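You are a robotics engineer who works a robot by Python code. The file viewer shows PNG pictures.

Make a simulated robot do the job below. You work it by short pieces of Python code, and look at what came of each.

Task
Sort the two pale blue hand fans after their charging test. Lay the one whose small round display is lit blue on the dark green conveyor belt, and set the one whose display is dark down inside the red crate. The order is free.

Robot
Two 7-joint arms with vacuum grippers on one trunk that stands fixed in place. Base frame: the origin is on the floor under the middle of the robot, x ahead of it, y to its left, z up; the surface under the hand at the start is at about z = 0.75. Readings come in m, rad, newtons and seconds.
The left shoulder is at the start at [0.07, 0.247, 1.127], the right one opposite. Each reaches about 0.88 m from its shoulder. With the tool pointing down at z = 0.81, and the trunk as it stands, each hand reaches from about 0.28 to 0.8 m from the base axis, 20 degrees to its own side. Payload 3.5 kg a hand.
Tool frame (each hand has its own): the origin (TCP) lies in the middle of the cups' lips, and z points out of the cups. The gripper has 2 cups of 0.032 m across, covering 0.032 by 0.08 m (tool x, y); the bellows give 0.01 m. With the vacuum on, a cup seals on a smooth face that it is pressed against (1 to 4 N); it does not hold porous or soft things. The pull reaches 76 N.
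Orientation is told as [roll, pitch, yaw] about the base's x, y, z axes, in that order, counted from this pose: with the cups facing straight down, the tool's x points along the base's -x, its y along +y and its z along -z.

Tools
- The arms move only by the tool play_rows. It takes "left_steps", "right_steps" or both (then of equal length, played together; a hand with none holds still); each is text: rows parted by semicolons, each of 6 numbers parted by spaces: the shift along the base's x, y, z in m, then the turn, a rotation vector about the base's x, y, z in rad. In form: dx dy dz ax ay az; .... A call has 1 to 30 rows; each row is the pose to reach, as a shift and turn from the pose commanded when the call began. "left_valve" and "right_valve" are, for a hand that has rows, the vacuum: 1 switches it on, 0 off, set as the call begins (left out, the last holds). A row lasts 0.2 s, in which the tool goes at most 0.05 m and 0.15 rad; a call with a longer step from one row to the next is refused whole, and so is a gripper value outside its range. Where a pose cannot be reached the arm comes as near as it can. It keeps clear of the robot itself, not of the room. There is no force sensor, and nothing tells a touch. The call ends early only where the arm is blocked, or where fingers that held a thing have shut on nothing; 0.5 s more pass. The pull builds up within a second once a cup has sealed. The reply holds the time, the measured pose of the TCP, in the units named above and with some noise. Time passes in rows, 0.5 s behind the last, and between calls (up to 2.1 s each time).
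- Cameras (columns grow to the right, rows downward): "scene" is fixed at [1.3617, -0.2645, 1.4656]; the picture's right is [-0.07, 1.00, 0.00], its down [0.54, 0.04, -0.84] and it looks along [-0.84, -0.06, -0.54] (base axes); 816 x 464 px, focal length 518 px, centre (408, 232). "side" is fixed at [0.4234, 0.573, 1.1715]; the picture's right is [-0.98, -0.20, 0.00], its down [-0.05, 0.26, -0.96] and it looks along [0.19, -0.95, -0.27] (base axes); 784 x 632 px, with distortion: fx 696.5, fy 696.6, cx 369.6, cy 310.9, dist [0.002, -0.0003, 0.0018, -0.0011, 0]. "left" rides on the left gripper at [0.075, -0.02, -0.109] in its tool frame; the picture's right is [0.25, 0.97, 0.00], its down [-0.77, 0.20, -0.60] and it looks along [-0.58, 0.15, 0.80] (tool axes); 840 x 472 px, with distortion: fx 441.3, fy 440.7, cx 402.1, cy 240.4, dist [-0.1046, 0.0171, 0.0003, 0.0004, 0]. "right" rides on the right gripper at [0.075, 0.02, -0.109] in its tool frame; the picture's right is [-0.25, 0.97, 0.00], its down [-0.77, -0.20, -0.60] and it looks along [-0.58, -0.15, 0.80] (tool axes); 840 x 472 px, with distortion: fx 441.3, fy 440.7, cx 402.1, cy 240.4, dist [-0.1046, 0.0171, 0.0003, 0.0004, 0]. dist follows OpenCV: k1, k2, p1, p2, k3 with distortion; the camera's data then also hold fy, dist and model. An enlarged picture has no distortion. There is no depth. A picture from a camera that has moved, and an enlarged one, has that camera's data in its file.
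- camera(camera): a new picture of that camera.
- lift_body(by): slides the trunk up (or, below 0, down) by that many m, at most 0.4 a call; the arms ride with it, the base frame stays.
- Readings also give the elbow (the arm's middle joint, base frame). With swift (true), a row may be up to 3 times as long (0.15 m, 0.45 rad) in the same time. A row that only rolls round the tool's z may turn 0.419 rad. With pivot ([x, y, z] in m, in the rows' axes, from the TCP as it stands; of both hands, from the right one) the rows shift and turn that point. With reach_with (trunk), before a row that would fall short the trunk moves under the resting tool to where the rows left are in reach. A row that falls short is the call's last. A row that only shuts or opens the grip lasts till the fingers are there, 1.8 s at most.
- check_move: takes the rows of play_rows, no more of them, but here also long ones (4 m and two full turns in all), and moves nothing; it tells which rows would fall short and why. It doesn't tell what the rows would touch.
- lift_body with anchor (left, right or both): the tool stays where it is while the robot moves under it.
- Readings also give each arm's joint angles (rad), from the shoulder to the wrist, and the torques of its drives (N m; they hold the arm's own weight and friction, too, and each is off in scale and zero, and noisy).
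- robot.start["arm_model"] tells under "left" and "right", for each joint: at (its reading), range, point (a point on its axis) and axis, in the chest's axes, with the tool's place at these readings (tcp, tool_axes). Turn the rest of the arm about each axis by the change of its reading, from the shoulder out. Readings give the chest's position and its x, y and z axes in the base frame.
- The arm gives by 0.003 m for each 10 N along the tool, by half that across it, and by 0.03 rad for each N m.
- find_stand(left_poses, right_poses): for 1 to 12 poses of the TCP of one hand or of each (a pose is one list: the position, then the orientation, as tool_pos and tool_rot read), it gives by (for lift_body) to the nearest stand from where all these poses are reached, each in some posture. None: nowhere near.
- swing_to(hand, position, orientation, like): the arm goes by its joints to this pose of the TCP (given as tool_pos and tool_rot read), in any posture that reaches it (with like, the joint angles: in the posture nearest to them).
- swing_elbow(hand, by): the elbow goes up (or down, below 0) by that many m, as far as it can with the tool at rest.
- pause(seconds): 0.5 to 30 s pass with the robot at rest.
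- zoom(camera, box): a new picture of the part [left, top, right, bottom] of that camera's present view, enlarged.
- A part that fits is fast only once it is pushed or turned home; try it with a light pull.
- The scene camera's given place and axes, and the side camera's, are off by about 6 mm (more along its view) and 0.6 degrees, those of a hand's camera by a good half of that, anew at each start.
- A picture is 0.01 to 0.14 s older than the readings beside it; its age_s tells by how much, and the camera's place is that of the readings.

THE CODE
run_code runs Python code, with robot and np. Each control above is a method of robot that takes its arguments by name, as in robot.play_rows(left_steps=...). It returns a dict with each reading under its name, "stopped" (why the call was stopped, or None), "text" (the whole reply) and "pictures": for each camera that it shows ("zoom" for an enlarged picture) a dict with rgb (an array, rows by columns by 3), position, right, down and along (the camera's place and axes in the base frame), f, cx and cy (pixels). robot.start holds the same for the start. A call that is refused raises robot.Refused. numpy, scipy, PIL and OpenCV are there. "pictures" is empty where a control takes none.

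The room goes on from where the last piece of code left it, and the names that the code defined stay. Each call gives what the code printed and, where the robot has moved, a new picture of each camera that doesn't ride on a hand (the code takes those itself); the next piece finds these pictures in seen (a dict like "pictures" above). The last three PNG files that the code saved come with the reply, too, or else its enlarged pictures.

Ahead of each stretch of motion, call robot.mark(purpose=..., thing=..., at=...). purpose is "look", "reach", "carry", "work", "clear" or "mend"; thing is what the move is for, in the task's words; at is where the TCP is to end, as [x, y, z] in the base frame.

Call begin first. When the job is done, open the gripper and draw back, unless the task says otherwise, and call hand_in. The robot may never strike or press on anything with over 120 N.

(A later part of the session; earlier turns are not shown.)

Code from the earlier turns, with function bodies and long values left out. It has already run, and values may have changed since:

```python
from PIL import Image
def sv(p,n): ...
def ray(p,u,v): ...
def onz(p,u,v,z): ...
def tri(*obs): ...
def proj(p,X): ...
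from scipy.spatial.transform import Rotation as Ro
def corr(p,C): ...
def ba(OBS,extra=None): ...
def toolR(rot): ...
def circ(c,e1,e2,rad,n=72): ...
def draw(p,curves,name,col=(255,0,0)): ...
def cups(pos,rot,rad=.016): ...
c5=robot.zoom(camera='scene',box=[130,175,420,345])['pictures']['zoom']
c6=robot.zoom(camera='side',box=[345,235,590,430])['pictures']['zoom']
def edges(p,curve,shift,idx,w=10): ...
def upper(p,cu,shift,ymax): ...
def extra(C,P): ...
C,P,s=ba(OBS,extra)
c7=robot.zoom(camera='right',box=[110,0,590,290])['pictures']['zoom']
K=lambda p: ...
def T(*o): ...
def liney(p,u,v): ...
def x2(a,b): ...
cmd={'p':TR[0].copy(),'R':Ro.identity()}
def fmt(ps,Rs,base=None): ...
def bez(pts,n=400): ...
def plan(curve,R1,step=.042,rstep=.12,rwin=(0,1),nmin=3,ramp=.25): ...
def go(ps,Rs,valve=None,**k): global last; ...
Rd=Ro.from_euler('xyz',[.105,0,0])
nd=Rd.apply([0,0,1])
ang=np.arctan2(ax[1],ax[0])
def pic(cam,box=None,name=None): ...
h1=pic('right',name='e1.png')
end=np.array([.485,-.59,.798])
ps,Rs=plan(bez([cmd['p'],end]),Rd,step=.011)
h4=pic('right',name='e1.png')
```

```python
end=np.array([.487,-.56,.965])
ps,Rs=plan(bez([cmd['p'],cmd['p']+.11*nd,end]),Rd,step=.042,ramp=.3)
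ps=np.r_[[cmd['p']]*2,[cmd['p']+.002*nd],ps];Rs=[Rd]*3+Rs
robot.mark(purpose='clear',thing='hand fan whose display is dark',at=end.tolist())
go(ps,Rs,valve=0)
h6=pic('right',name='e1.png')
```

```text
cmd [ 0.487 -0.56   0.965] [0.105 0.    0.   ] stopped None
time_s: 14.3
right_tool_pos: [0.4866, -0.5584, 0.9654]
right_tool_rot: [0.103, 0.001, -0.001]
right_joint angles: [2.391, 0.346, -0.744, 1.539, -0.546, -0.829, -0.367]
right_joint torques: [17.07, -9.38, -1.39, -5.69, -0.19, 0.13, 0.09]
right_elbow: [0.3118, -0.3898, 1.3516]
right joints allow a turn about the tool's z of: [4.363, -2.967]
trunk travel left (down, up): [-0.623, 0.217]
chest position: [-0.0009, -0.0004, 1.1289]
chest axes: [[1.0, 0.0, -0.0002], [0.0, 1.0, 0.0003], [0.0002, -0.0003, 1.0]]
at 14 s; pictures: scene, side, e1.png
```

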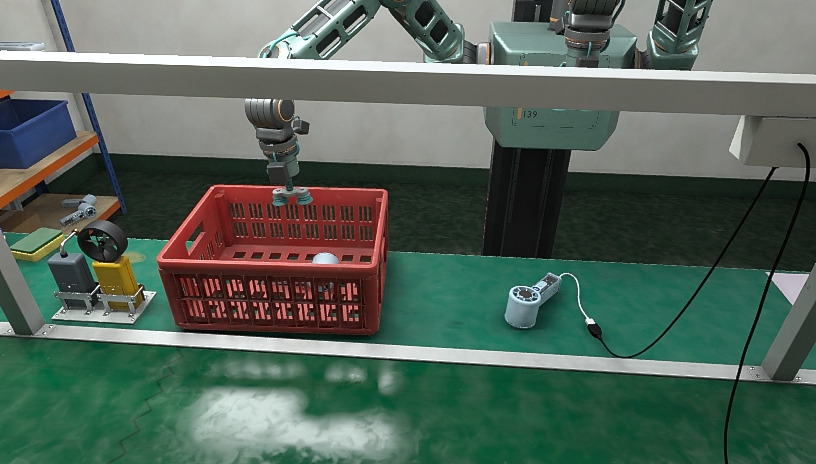

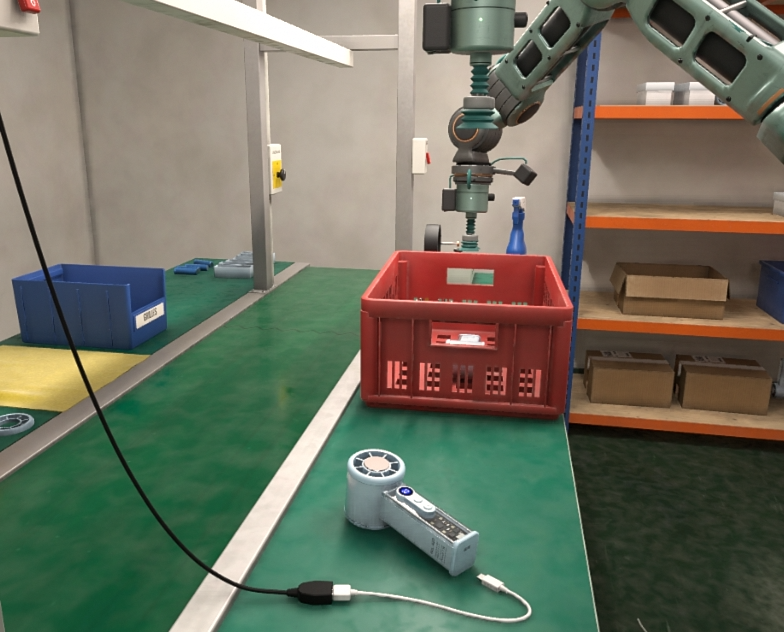

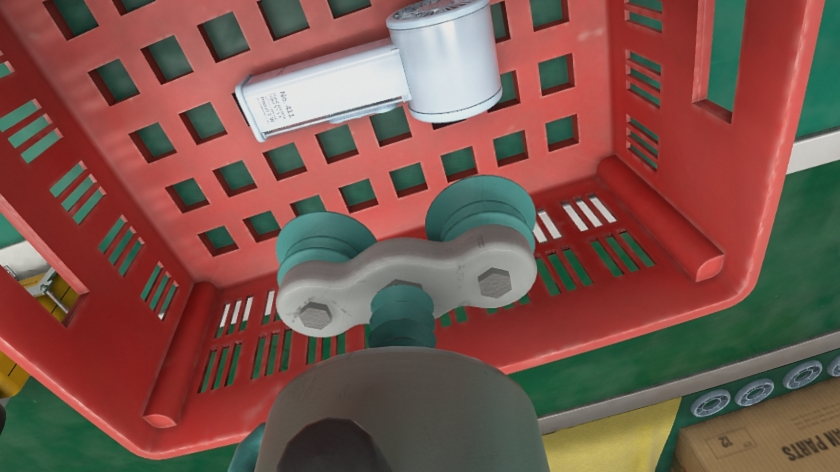

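```python
Rl=Ro.from_euler('xyz',[0,-.113,ang]);nl=Rl.apply([0,0,1]);Gl=P['disc']-Rl.apply([0,.024,0])
pre=Gl+.045*nl
ps,Rs=plan(bez([cmd['p'],[.495,-.42,1.01],pre+.15*nl+[0,-.04,0],pre]),Rl,step=.044)
n=len(ps);t=np.clip(np.arange(1,n+1)/(n*.7),0,1);t=t*t*(3-2*t)
for dy in (.08,.12,.15):
    ls='; '.join('0 %.4f 0 0 0 0'%(dy*x) for x in t)
    print(dy,robot.check_move(right_steps=fmt(ps,Rs),left_steps=ls)['text'])
print(ps)
Rb=Ro.from_euler('xyz',[0,-.113,-np.pi/2])
pp=[np.array([.5,-.3,.98]),pre,Gl,Gl+.06*nl,np.array([.745,-.25,.87]),np.array([.745,-.25,.81]),np.array([.7,-.25,.98])]
print(robot.check_move(right_steps=fmt(pp,[Rl]*4+[Rb]*3),left_steps='; '.join(['0 .13 0 0 0 0']*7))['text'])
```

```text
0.08 every row is in reach
0.12 every row is in reach
0.15 every row is in reach
[[ 0.4876 -0.5505  0.9679]
 [ 0.4888 -0.53    0.9734]
 [ 0.491  -0.4982  0.9801]
 [ 0.494  -0.4563  0.9864]
 [ 0.4973 -0.414   0.99  ]
 [ 0.5008 -0.3717  0.991 ]
 [ 0.5045 -0.3294  0.9892]
 [ 0.5084 -0.2873  0.9844]
 [ 0.5126 -0.2459  0.9759]
 [ 0.517  -0.2057  0.9628]
 [ 0.5216 -0.1682  0.9434]
 [ 0.5264 -0.1362  0.9161]
 [ 0.5299 -0.1181  0.8893]
 [ 0.532  -0.1105  0.8696]
 [ 0.5329 -0.1082  0.86  ]]
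every row is in reach
at 14 s; pictures: scene, side
```

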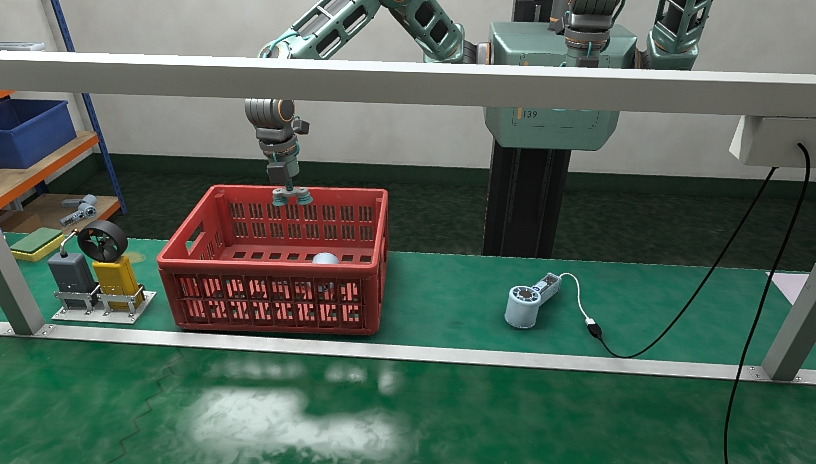

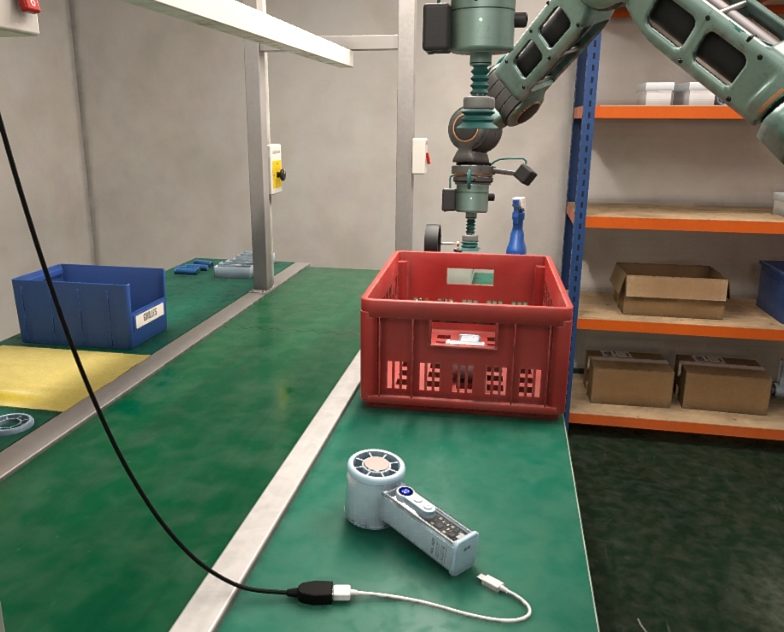

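```python
ls='; '.join('0 %.4f 0 0 0 0'%(.13*x) for x in t)
robot.mark(purpose='reach',thing='hand fan whose display is lit blue',at=Gl.tolist())
go(ps,Rs,left_steps=ls)
m1=pic('right');m2=pic('right',[350,70,630,228]);m3=pic('side',[325,385,455,490]);m4=pic('scene',[455,250,591,327])
Rm=Rl.as_matrix();dc=[circ(P['disc'],Rm[:,0],Rm[:,1],.0137)]
for p,nm in ((m2,'e1.png'),(m3,'e2.png'),(m4,'e3.png')): draw(K(p),dc+cups(last['right_tool_pos'],last['right_tool_rot']),nm)
```

```text
cmd [ 0.5329 -0.1082  0.86  ] [-0.     -0.113  -0.6534] stopped None
time_s: 17.8
right_tool_pos: [0.5334, -0.1071, 0.861]
right_tool_rot: [-0.005, -0.111, -0.655]
right_joint angles: [2.279, -0.202, 0.305, 1.792, 0.218, -0.408, 0.908]
right_joint torques: [19.51, 4.02, 0.88, -4.01, -0.03, 0.29, 0.08]
right_elbow: [0.3544, -0.1666, 1.3292]
left joints allow a turn about the tool's z of: [3.491, -3.142]
right joints allow a turn about the tool's z of: [2.443, -0.873]
trunk travel left (down, up): [-0.623, 0.217]
chest position: [-0.0004, 0.0001, 1.1274]
chest axes: [[1.0, 0.0, 0.0], [0.0, 1.0, 0.0001], [0.0, -0.0001, 1.0]]
at 18 s; pictures: scene, side, e1.png, e2.png, e3.png
```

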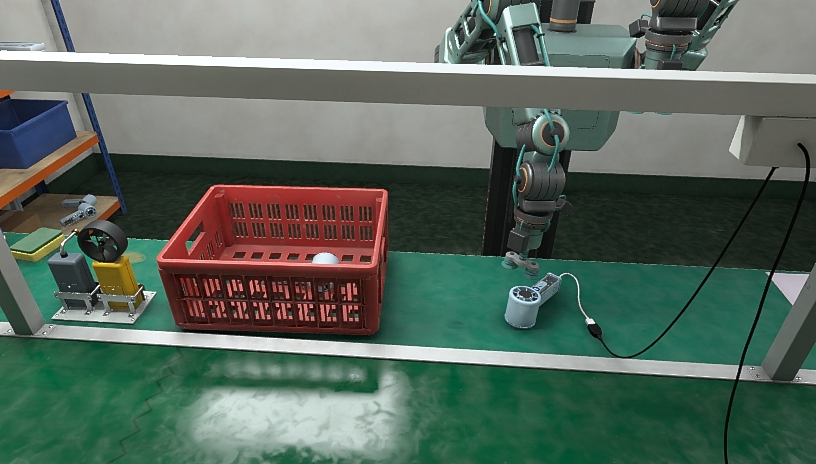

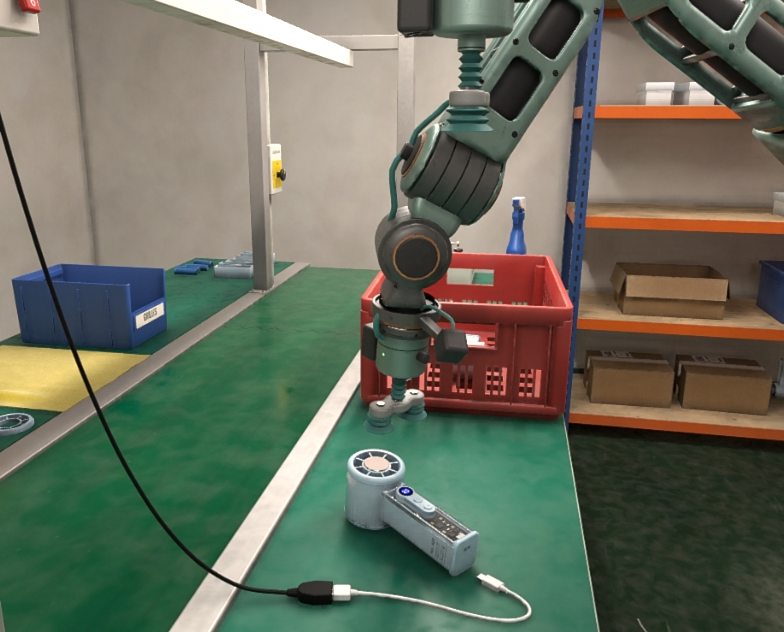

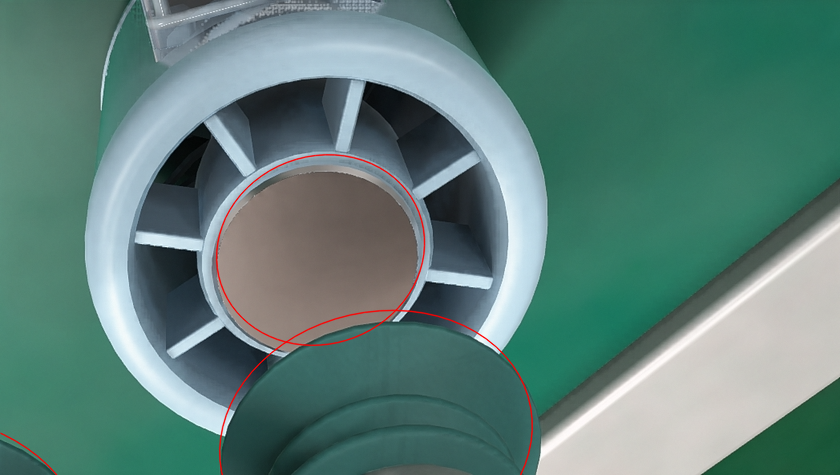

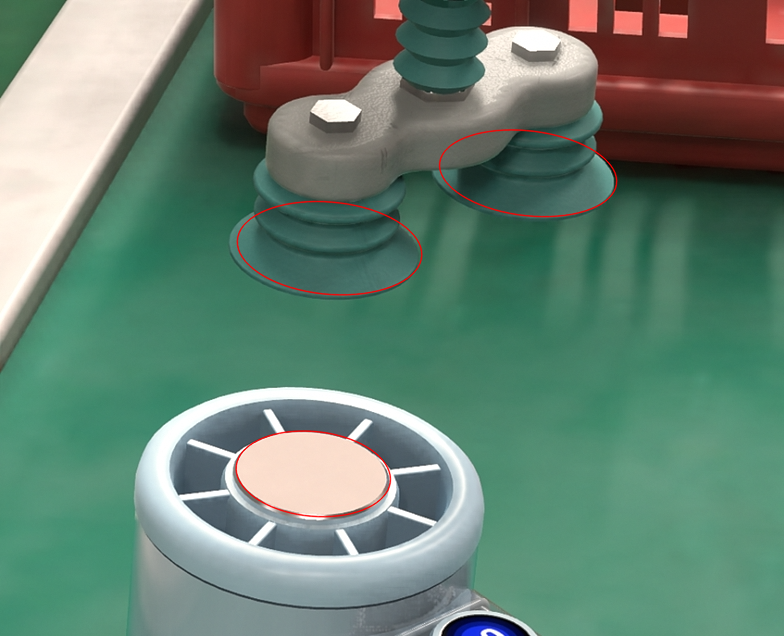

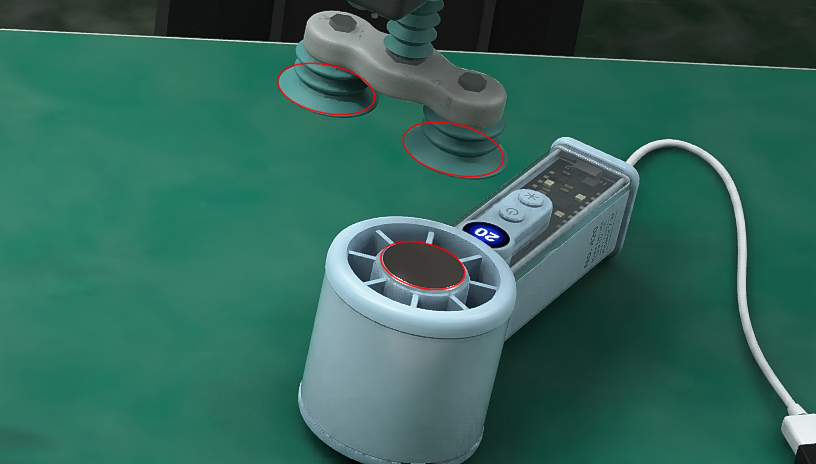

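```python
cupc=T((m3,326,250),(m4,455,151))[0];dsc=T((m3,312,473),(m4,423,265))[0]
print(cupc,dsc,Rl.inv().apply(dsc-cupc),'cmd cup',cmd['p']+Rl.apply([0,.024,0]))
off=cupc-(cmd['p']+Rl.apply([0,.024,0]));off-=nl*(off@nl)
Gl2=dsc-Rl.apply([0,.024,0])-.8*off-.0025*nl;print(Gl2,Gl)
assert np.linalg.norm(Gl2-Gl)<.005
ps,Rs=plan(bez([cmd['p'],Gl2+.025*nl,Gl2]),Rl,step=.014,ramp=.35)
ps=np.r_[ps,[ps[-1]]*2];Rs=Rs+[Rs[-1]]*2
robot.mark(purpose='reach',thing='hand fan whose display is lit blue',at=Gl2.tolist())
go(ps,Rs,valve=1)
n1=pic('right',name='e1.png');n3=pic('side',[325,400,495,585],'e2.png');n4=pic('scene',[455,255,591,332],'e3.png')
```

```text
[ 0.5485 -0.0874  0.8604] [ 0.5516 -0.0921  0.8153] [ 0.0002 -0.0018 -0.0454] cmd cup [ 0.5475 -0.0892  0.86  ]
[ 0.5364 -0.1127  0.8128] [ 0.5369 -0.1113  0.8153]
cmd [ 0.5364 -0.1127  0.8128] [-0.     -0.113  -0.6534] stopped None
time_s: 19.3
right_tool_pos: [0.5354, -0.1131, 0.8152]
right_tool_rot: [0.025, -0.11, -0.654]
right_joint angles: [2.169, -0.194, 0.272, 1.775, 0.204, -0.298, 0.892]
right_joint torques: [0.68, 0.49, -1.17, 3.36, 0.3, -0.52, 0.08]
right_elbow: [0.3757, -0.1683, 1.301]
right joints allow a turn about the tool's z of: [2.443, -0.873]
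trunk travel left (down, up): [-0.623, 0.217]
chest position: [-0.0007, 0.0003, 1.1275]
chest axes: [[1.0, -0.0001, 0.0003], [0.0001, 1.0, -0.0001], [-0.0003, 0.0001, 1.0]]
at 19 s; pictures: scene, side, e1.png, e2.png, e3.png
```

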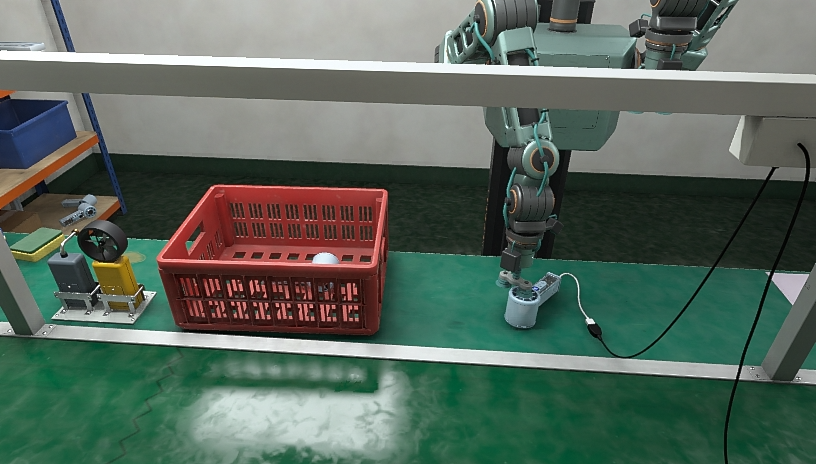

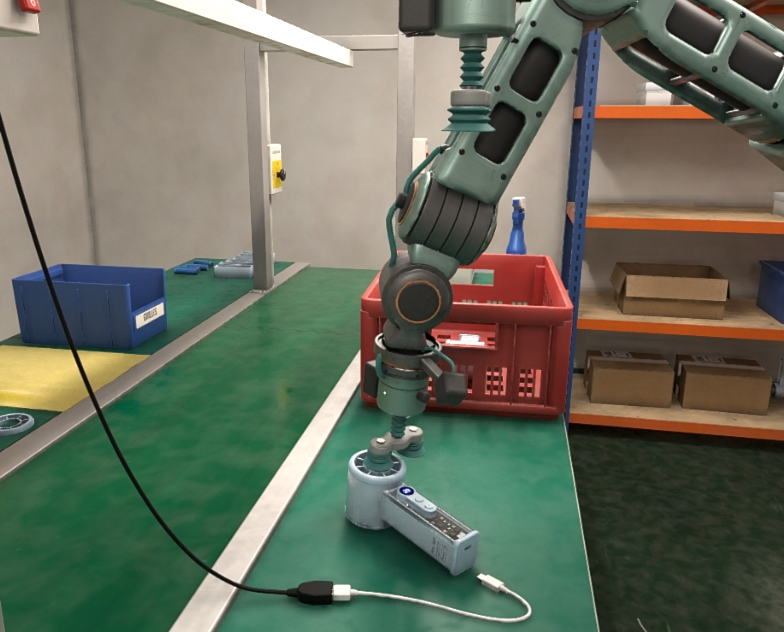

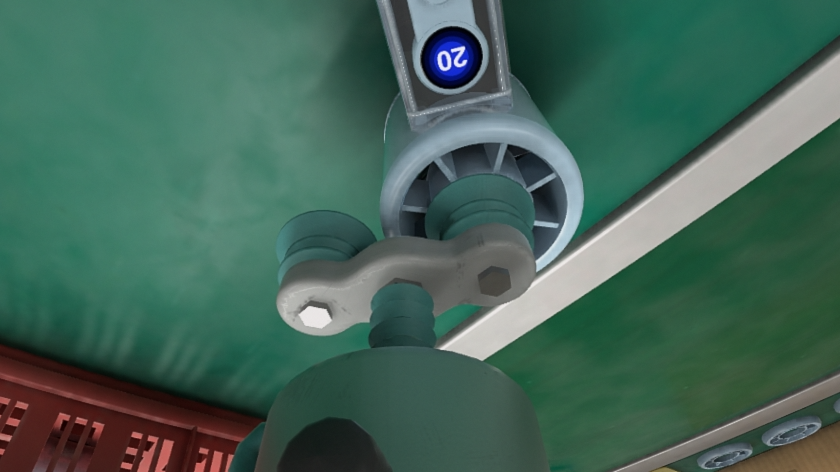

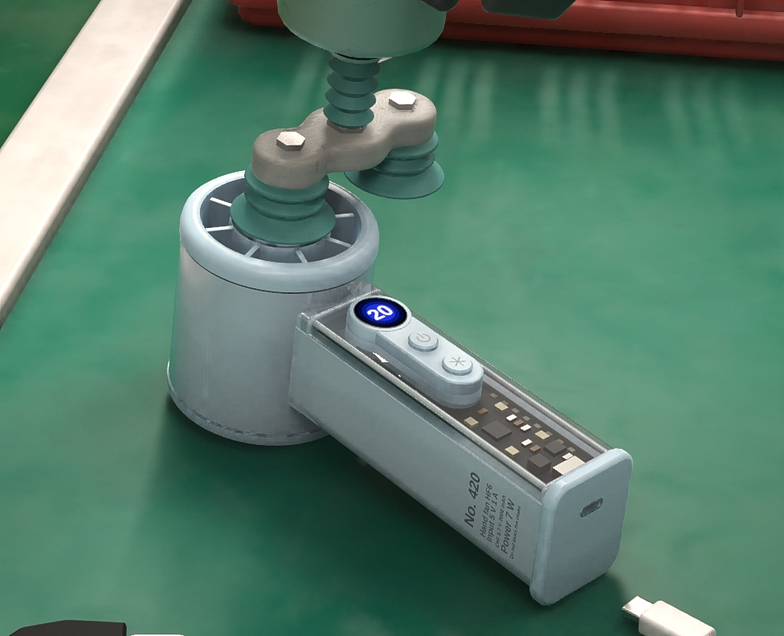

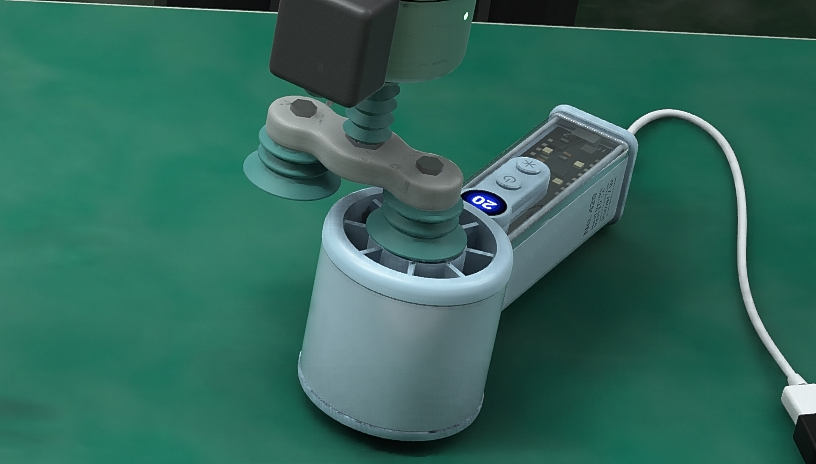

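```python
up=cmd['p']+[0,0,.025]
ps,Rs=plan(bez([cmd['p'],up]),Rl,step=.009,ramp=.35)
robot.mark(purpose='carry',thing='hand fan whose display is lit blue',at=[.745,-.25,.815])
go(ps,Rs)
o1=pic('right',name='e1.png');o3=pic('side',[325,400,495,585],'e2.png');o4=pic('scene',[455,245,611,332],'e3.png')
```

```text
cmd [ 0.5364 -0.1127  0.8378] [-0.     -0.113  -0.6534] stopped None
time_s: 20.4
right_tool_pos: [0.5367, -0.112, 0.837]
right_tool_rot: [0.001, -0.112, -0.652]
right_joint angles: [2.222, -0.199, 0.284, 1.775, 0.215, -0.363, 0.894]
right_joint torques: [2.8, 0.78, -1.79, 2.22, 0.68, -0.56, 0.12]
right_elbow: [0.3676, -0.1693, 1.3133]
right joints allow a turn about the tool's z of: [2.443, -0.873]
trunk travel left (down, up): [-0.623, 0.217]
chest position: [-0.0003, 0.0005, 1.1274]
chest axes: [[1.0, 0.0, -0.0001], [0.0, 1.0, -0.0002], [0.0001, 0.0002, 1.0]]
at 20 s; pictures: scene, side, e1.png, e2.png, e3.png
```

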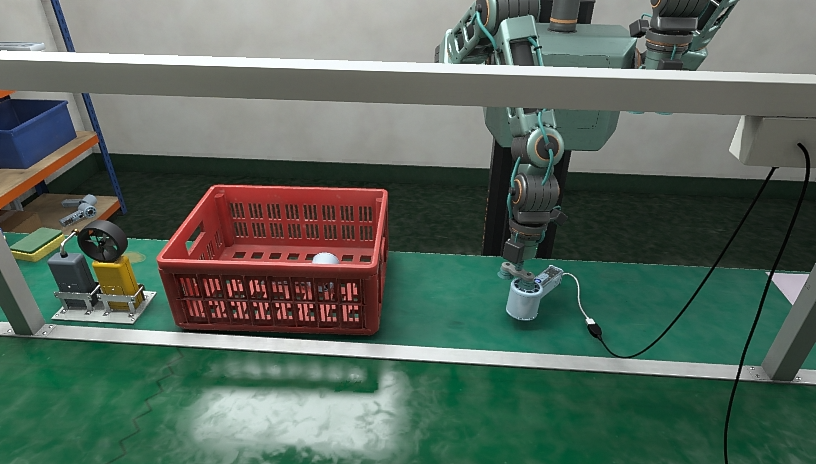

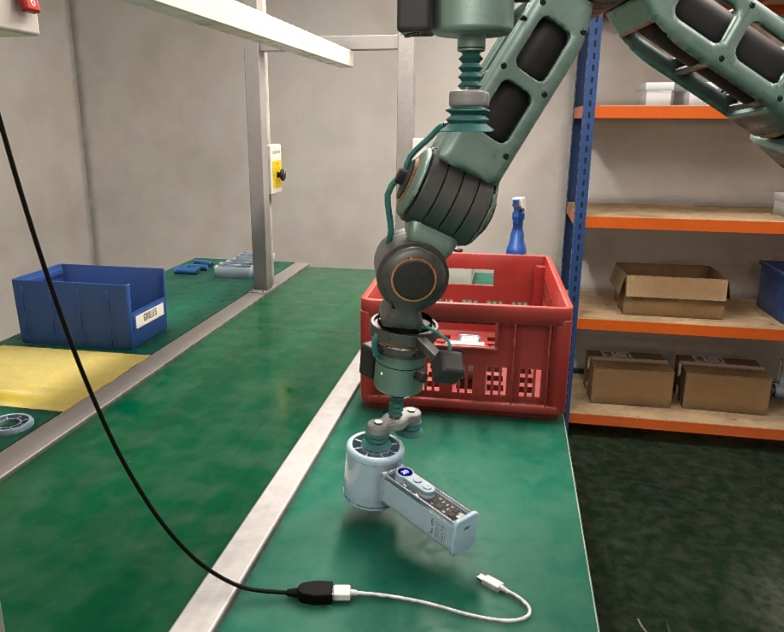

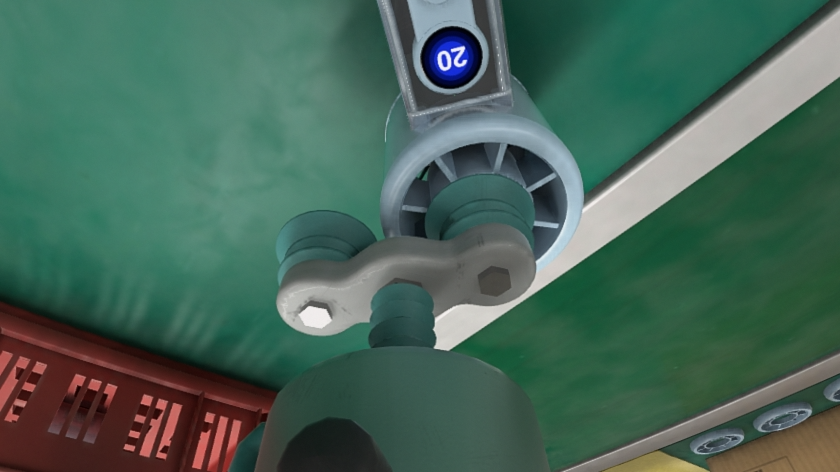

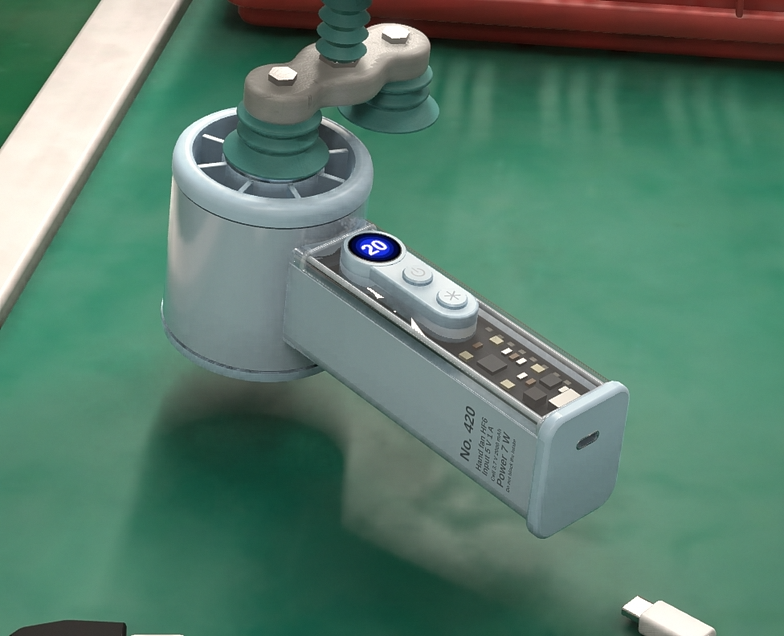

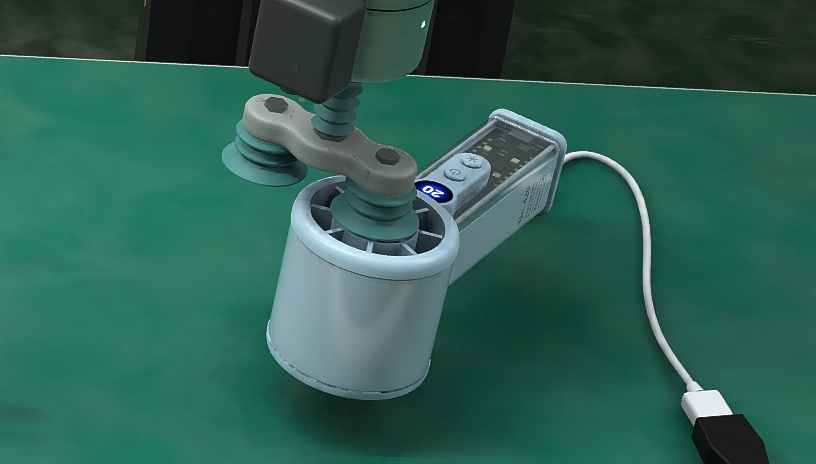

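```python
q1=pic('scene',[60,330,290,464]);q2=pic('side',[215,300,375,400]);q3=pic('side',[150,470,350,630])
for p,nm in ((q1,'e1.png'),(q2,'e2.png')):
    g=p['rgb'].astype(float);Image.fromarray(np.clip(g*1.8,0,255).astype('uint8')).save(nm)
sv(q3,'e3.png')
```

```text
at 20 s; pictures: e1.png, e2.png, e3.png
```

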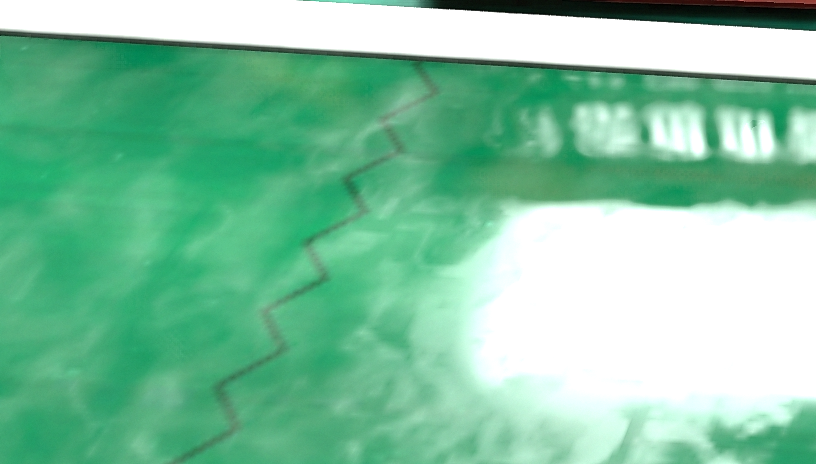

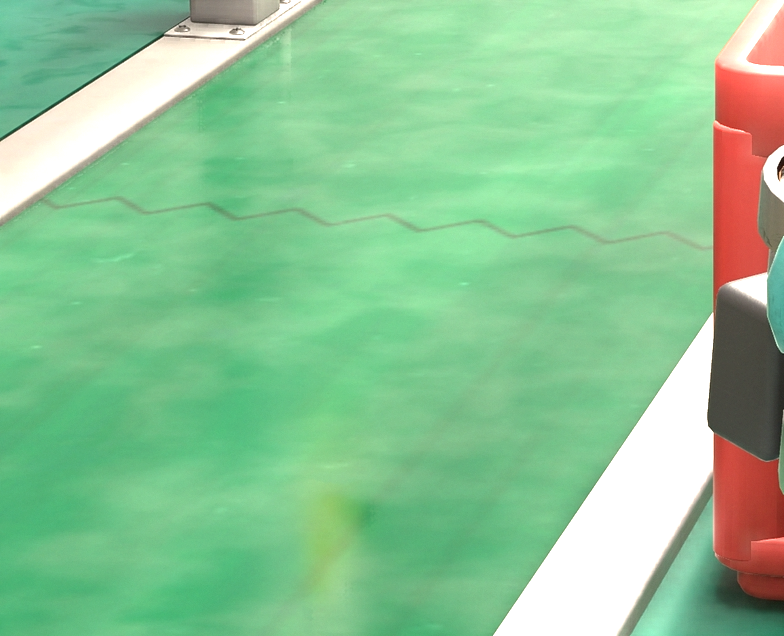

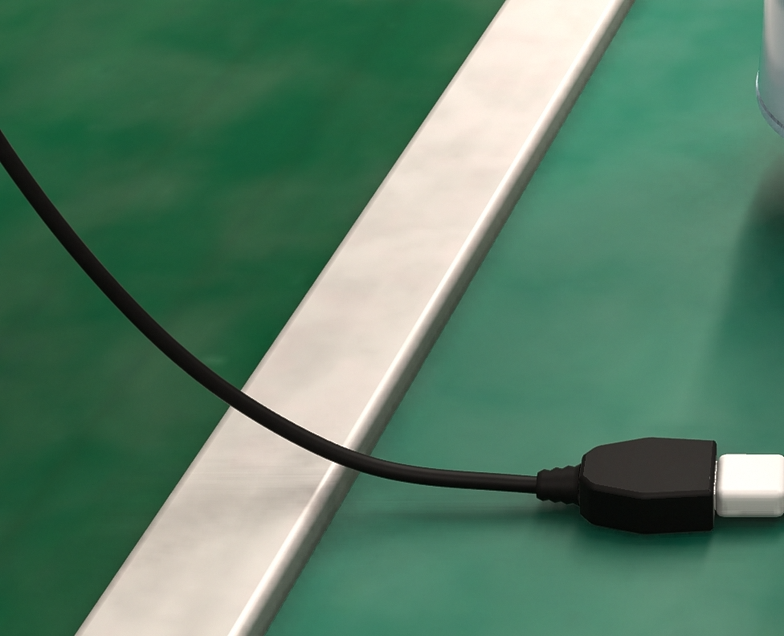

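```python
for a,b in [((382,121),(666,233)),((403,150),(608,242)),((346,180),(573,227)),((367,210),(514,236)),((306,243),(481,221)),((264,312),(389,215)),((217,387),(299,210))]:
    print(T((q1,*a),(q2,*b)))
Rb=Ro.from_euler('xyz',[.012,-.111,-np.pi/2])
end=np.array([.742,-.235,.828])
cur=bez([cmd['p'],cmd['p']+[.01,-.01,.035],[.742,-.235,.885],end])
ps,Rs=plan(cur,Rb,step=.024,rstep=.11,ramp=.3,rwin=(0,.95))
print(ps);print(robot.check_move(right_steps=fmt(np.r_[ps,[[.742,-.235,.81]]],Rs+[Rb]))['text'])
```

```text
(array([ 0.732 , -0.7509,  0.7507]), [0.0010639479145832143, 0.0010639479145833177])
(array([ 0.7515, -0.7299,  0.7521]), [0.0009519360584665688, 0.0009519360584666001])
(array([ 0.7718, -0.7506,  0.7509]), [0.0011884209667660695, 0.0011884209667659617])
(array([ 0.7912, -0.7295,  0.7525]), [0.0007224236665886667, 0.0007224236665885893])
(array([ 0.8116, -0.7508,  0.7511]), [0.0011083373628445207, 0.0011083373628445546])
(array([ 0.8518, -0.7503,  0.7513]), [0.001214344326295515, 0.0012143443262954993])
(array([ 0.8918, -0.7508,  0.7509]), [0.0012499839085388076, 0.001249983908538862])
[[ 0.5384 -0.1143  0.8419]
 [ 0.545  -0.1188  0.8479]
 [ 0.5567 -0.1262  0.8539]
 [ 0.5733 -0.1364  0.8592]
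 [ 0.5927 -0.148   0.8633]
 [ 0.6124 -0.1597  0.8658]
 [ 0.6322 -0.1713  0.8672]
 [ 0.6521 -0.183   0.8673]
 [ 0.672  -0.1945  0.8662]
 [ 0.6918 -0.206   0.8635]
 [ 0.7112 -0.2173  0.8585]
 [ 0.7274 -0.2266  0.851 ]
 [ 0.7376 -0.2325  0.8416]
 [ 0.7415 -0.2347  0.8328]
 [ 0.742  -0.235   0.828 ]]
every row is in reach
at 20 s; pictures: scene, side
```

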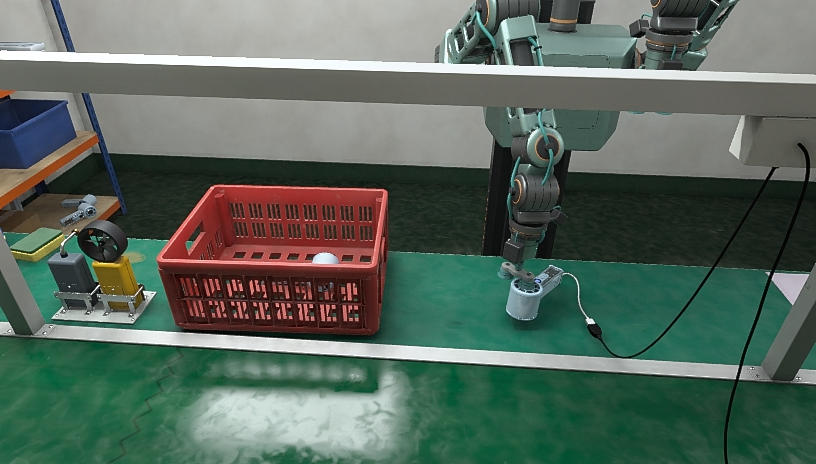

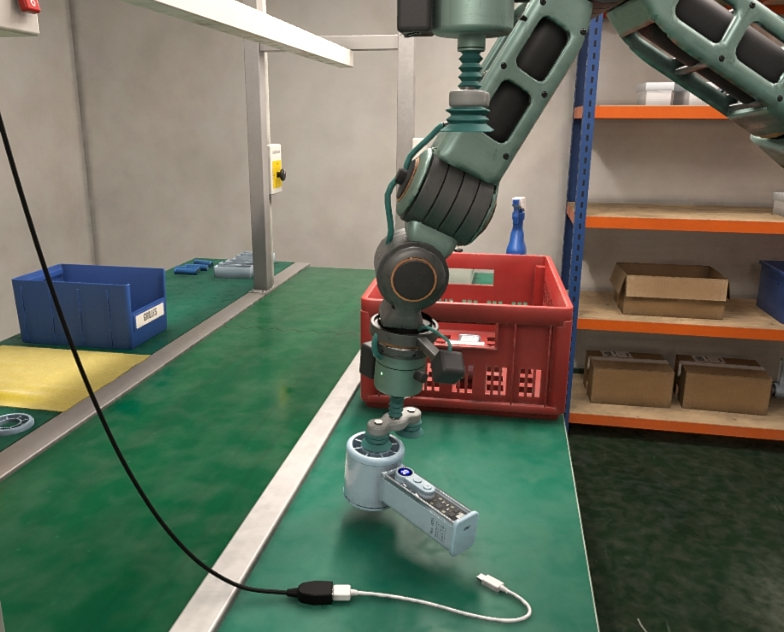

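```python
ps=np.r_[ps,[[.742,-.235,.8225],[.742,-.235,.8175],[.742,-.235,.8142]]];Rs=Rs+[Rb]*3
robot.mark(purpose='carry',thing='hand fan whose display is lit blue',at=ps[-1].tolist())
go(ps,Rs)
u1=pic('right',name='e1.png');u3=pic('side',[190,350,370,500],'e2.png');u4=pic('scene',[380,335,560,437],'e3.png')
```

```text
cmd [ 0.742  -0.235   0.8142] [ 0.012  -0.111  -1.5708] stopped None
time_s: 24.3
right_tool_pos: [0.7473, -0.2332, 0.8172]
right_tool_rot: [0.013, -0.111, -1.57]
right_joint angles: [1.571, -0.086, 0.017, 0.37, 0.339, -1.178, 1.34]
right_joint torques: [-2.48, 2.22, 0.52, 7.24, 0.11, -0.83, 0.1]
right_elbow: [0.4252, -0.2153, 1.0964]
right joints allow a turn about the tool's z of: [1.745, -5.061]
trunk travel left (down, up): [-0.623, 0.217]
chest position: [-0.0001, 0.0002, 1.1274]
chest axes: [[1.0, 0.0, 0.0008], [0.0, 1.0, -0.0003], [-0.0008, 0.0003, 1.0]]
at 24 s; pictures: scene, side, e1.png, e2.png, e3.png
```

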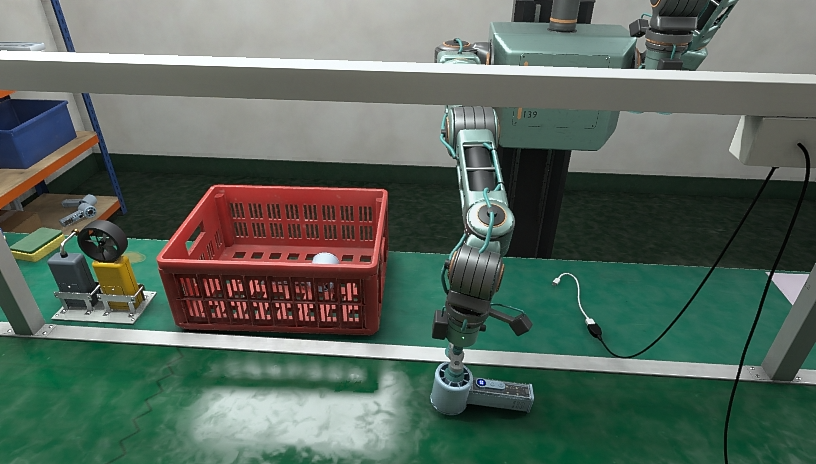

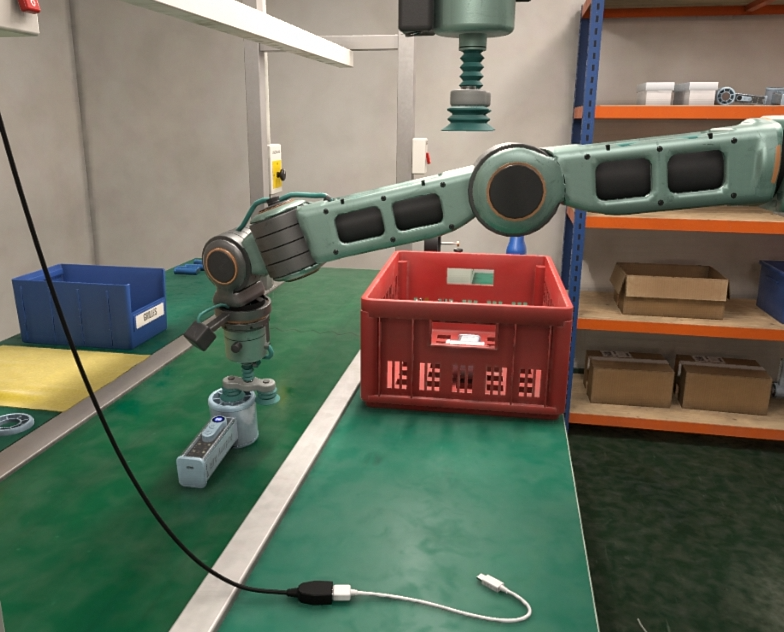

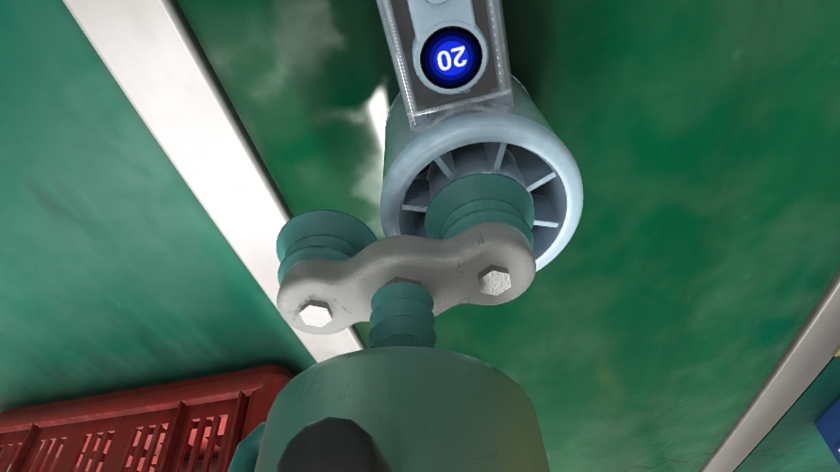

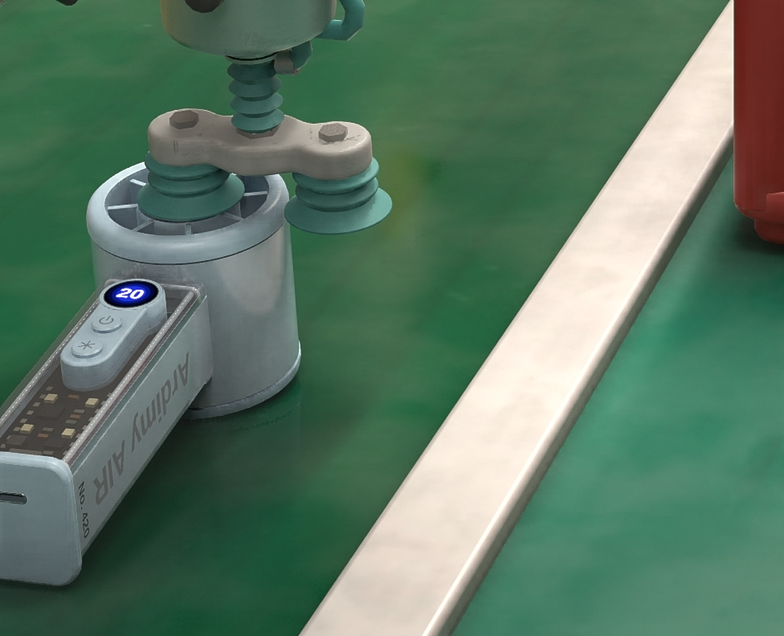

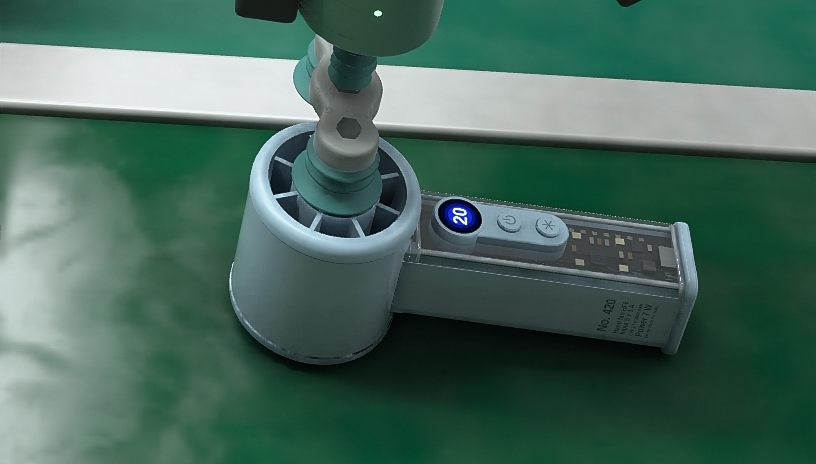

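```python
for nm,a,b in [('disp',(131,293),(460,215)),('pow',(106,321),(509,220)),('star',(87,345),(547,226)),('y3',(26,428),(623,268)),('y4',(68,432),(620,241))]:
    print(nm,T((u3,*a),(u4,*b)),P[nm][2])
nb=Rb.apply([0,0,1]);end=np.array([.62,-.235,.97])
ps,Rs=plan(bez([cmd['p']+.003*nb,cmd['p']+.11*nb,end]),Rb,step=.04,ramp=.4)
ps=np.r_[[cmd['p']]*2,[cmd['p']+.003*nb],ps];Rs=[Rb]*3+Rs
print(ps,robot.check_move(right_steps=fmt(ps,Rs))['text'])
```

```text
disp (array([ 0.7731, -0.1872,  0.8046]), [0.0003144659571765427, 0.00031446595717671044]) 0.8014300370111466
pow (array([ 0.7732, -0.1694,  0.8036]), [0.0001853778284305364, 0.00018537782843047358]) 0.800488406150704
star (array([ 0.7733, -0.1558,  0.8021]), [0.00037243289162583134, 0.00037243289162562957]) 0.7993387730247201
y3 (array([ 0.7795, -0.1276,  0.7894]), [8.095065296954804e-05, 8.095065296949674e-05]) 0.7859180559868888
y4 (array([ 0.767 , -0.1275,  0.7894]), [0.00020834623911581253, 0.00020834623911594443]) 0.7859679363105188
[[ 0.742  -0.235   0.8142]
 [ 0.742  -0.235   0.8142]
 [ 0.742  -0.2347  0.8172]
 [ 0.7416 -0.2336  0.827 ]
 [ 0.7387 -0.2316  0.8488]
 [ 0.728  -0.2295  0.8811]
 [ 0.7068 -0.2289  0.9134]
 [ 0.6782 -0.2301  0.9393]
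 [ 0.6491 -0.2323  0.957 ]
 [ 0.6292 -0.2341  0.9663]
 [ 0.62   -0.235   0.97  ]] every row is in reach
at 24 s; pictures: scene, side
```

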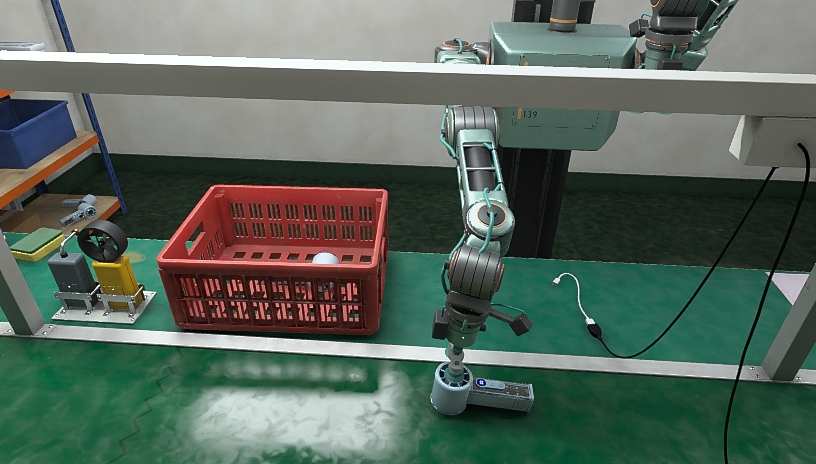

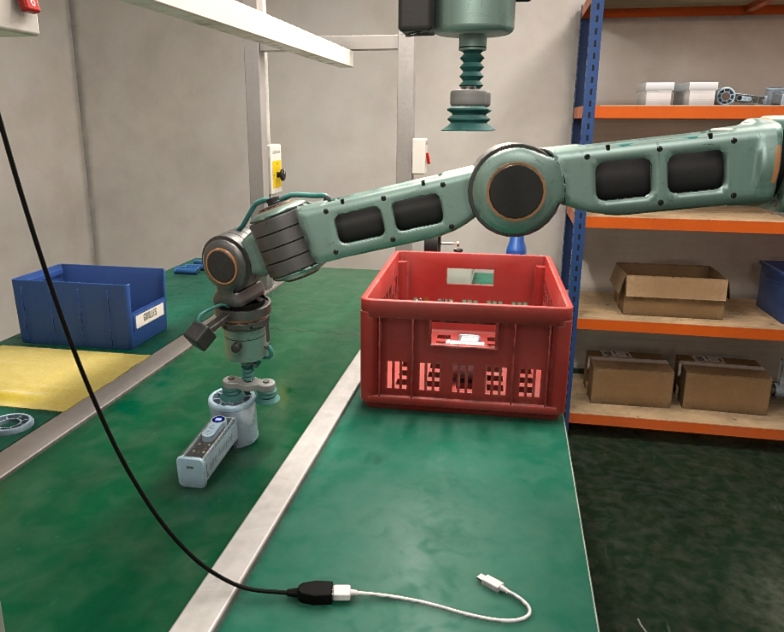

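```python
robot.mark(purpose='clear',thing='hand fan whose display is lit blue',at=end.tolist())
go(ps,Rs,valve=0)
v1=pic('scene',[130,175,420,345],'e1.png');v3=pic('side',[160,350,370,510],'e2.png');v4=pic('scene',[380,335,560,437],'e3.png')
```

```text
cmd [ 0.62  -0.235  0.97 ] [ 0.012  -0.111  -1.5708] stopped None
time_s: 27.4
right_tool_pos: [0.623, -0.2334, 0.9687]
right_tool_rot: [0.01, -0.11, -1.571]
right_joint angles: [2.302, 0.058, 0.279, 1.452, 0.529, -0.812, 1.321]
right_joint torques: [22.71, -0.14, 2.02, -5.51, 0.17, 0.08, 0.11]
right_elbow: [0.3548, -0.2602, 1.3441]
right joints allow a turn about the tool's z of: [2.094, -3.665]
trunk travel left (down, up): [-0.623, 0.217]
chest position: [-0.0, -0.0006, 1.1274]
chest axes: [[1.0, 0.0, -0.0002], [0.0, 1.0, 0.0], [0.0002, 0.0, 1.0]]
at 27 s; pictures: scene, side, e1.png, e2.png, e3.png
```

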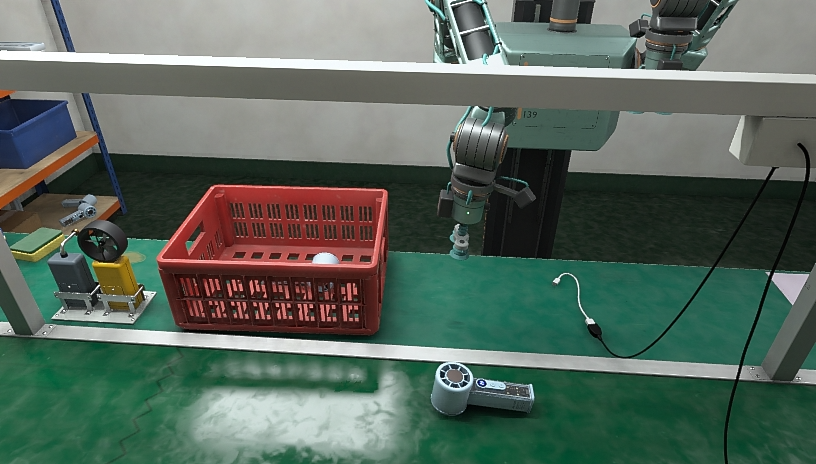

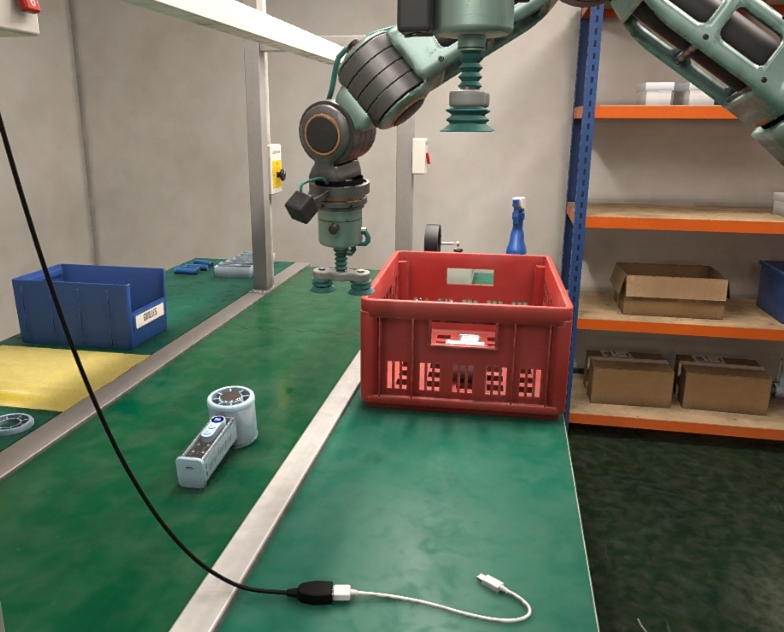

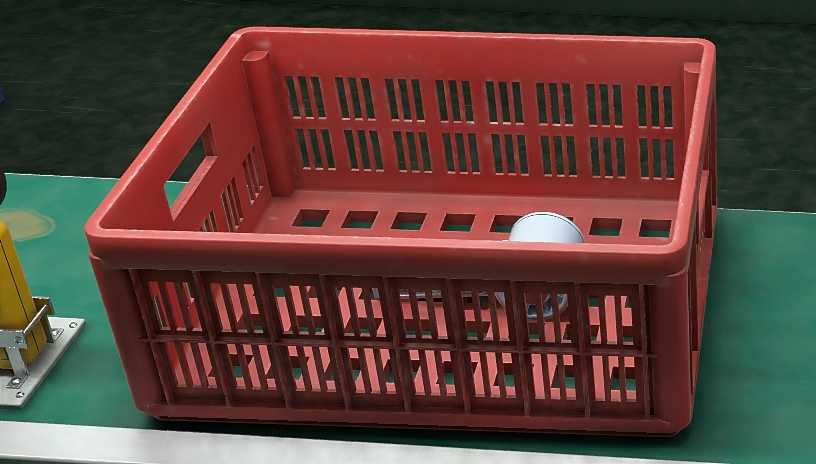

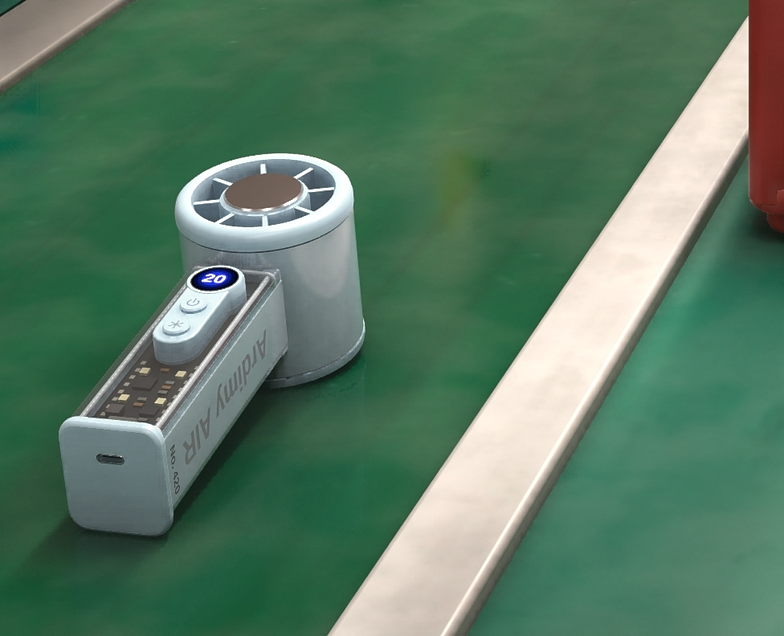

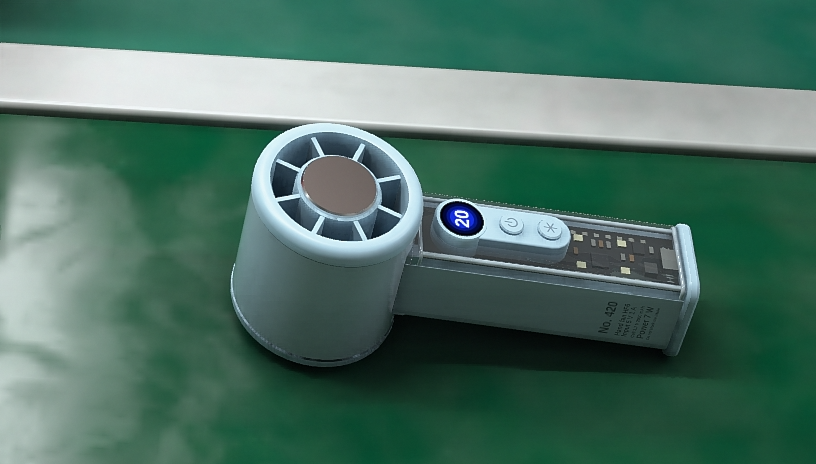

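Request:
hand_in()

```text
Handed in.
```

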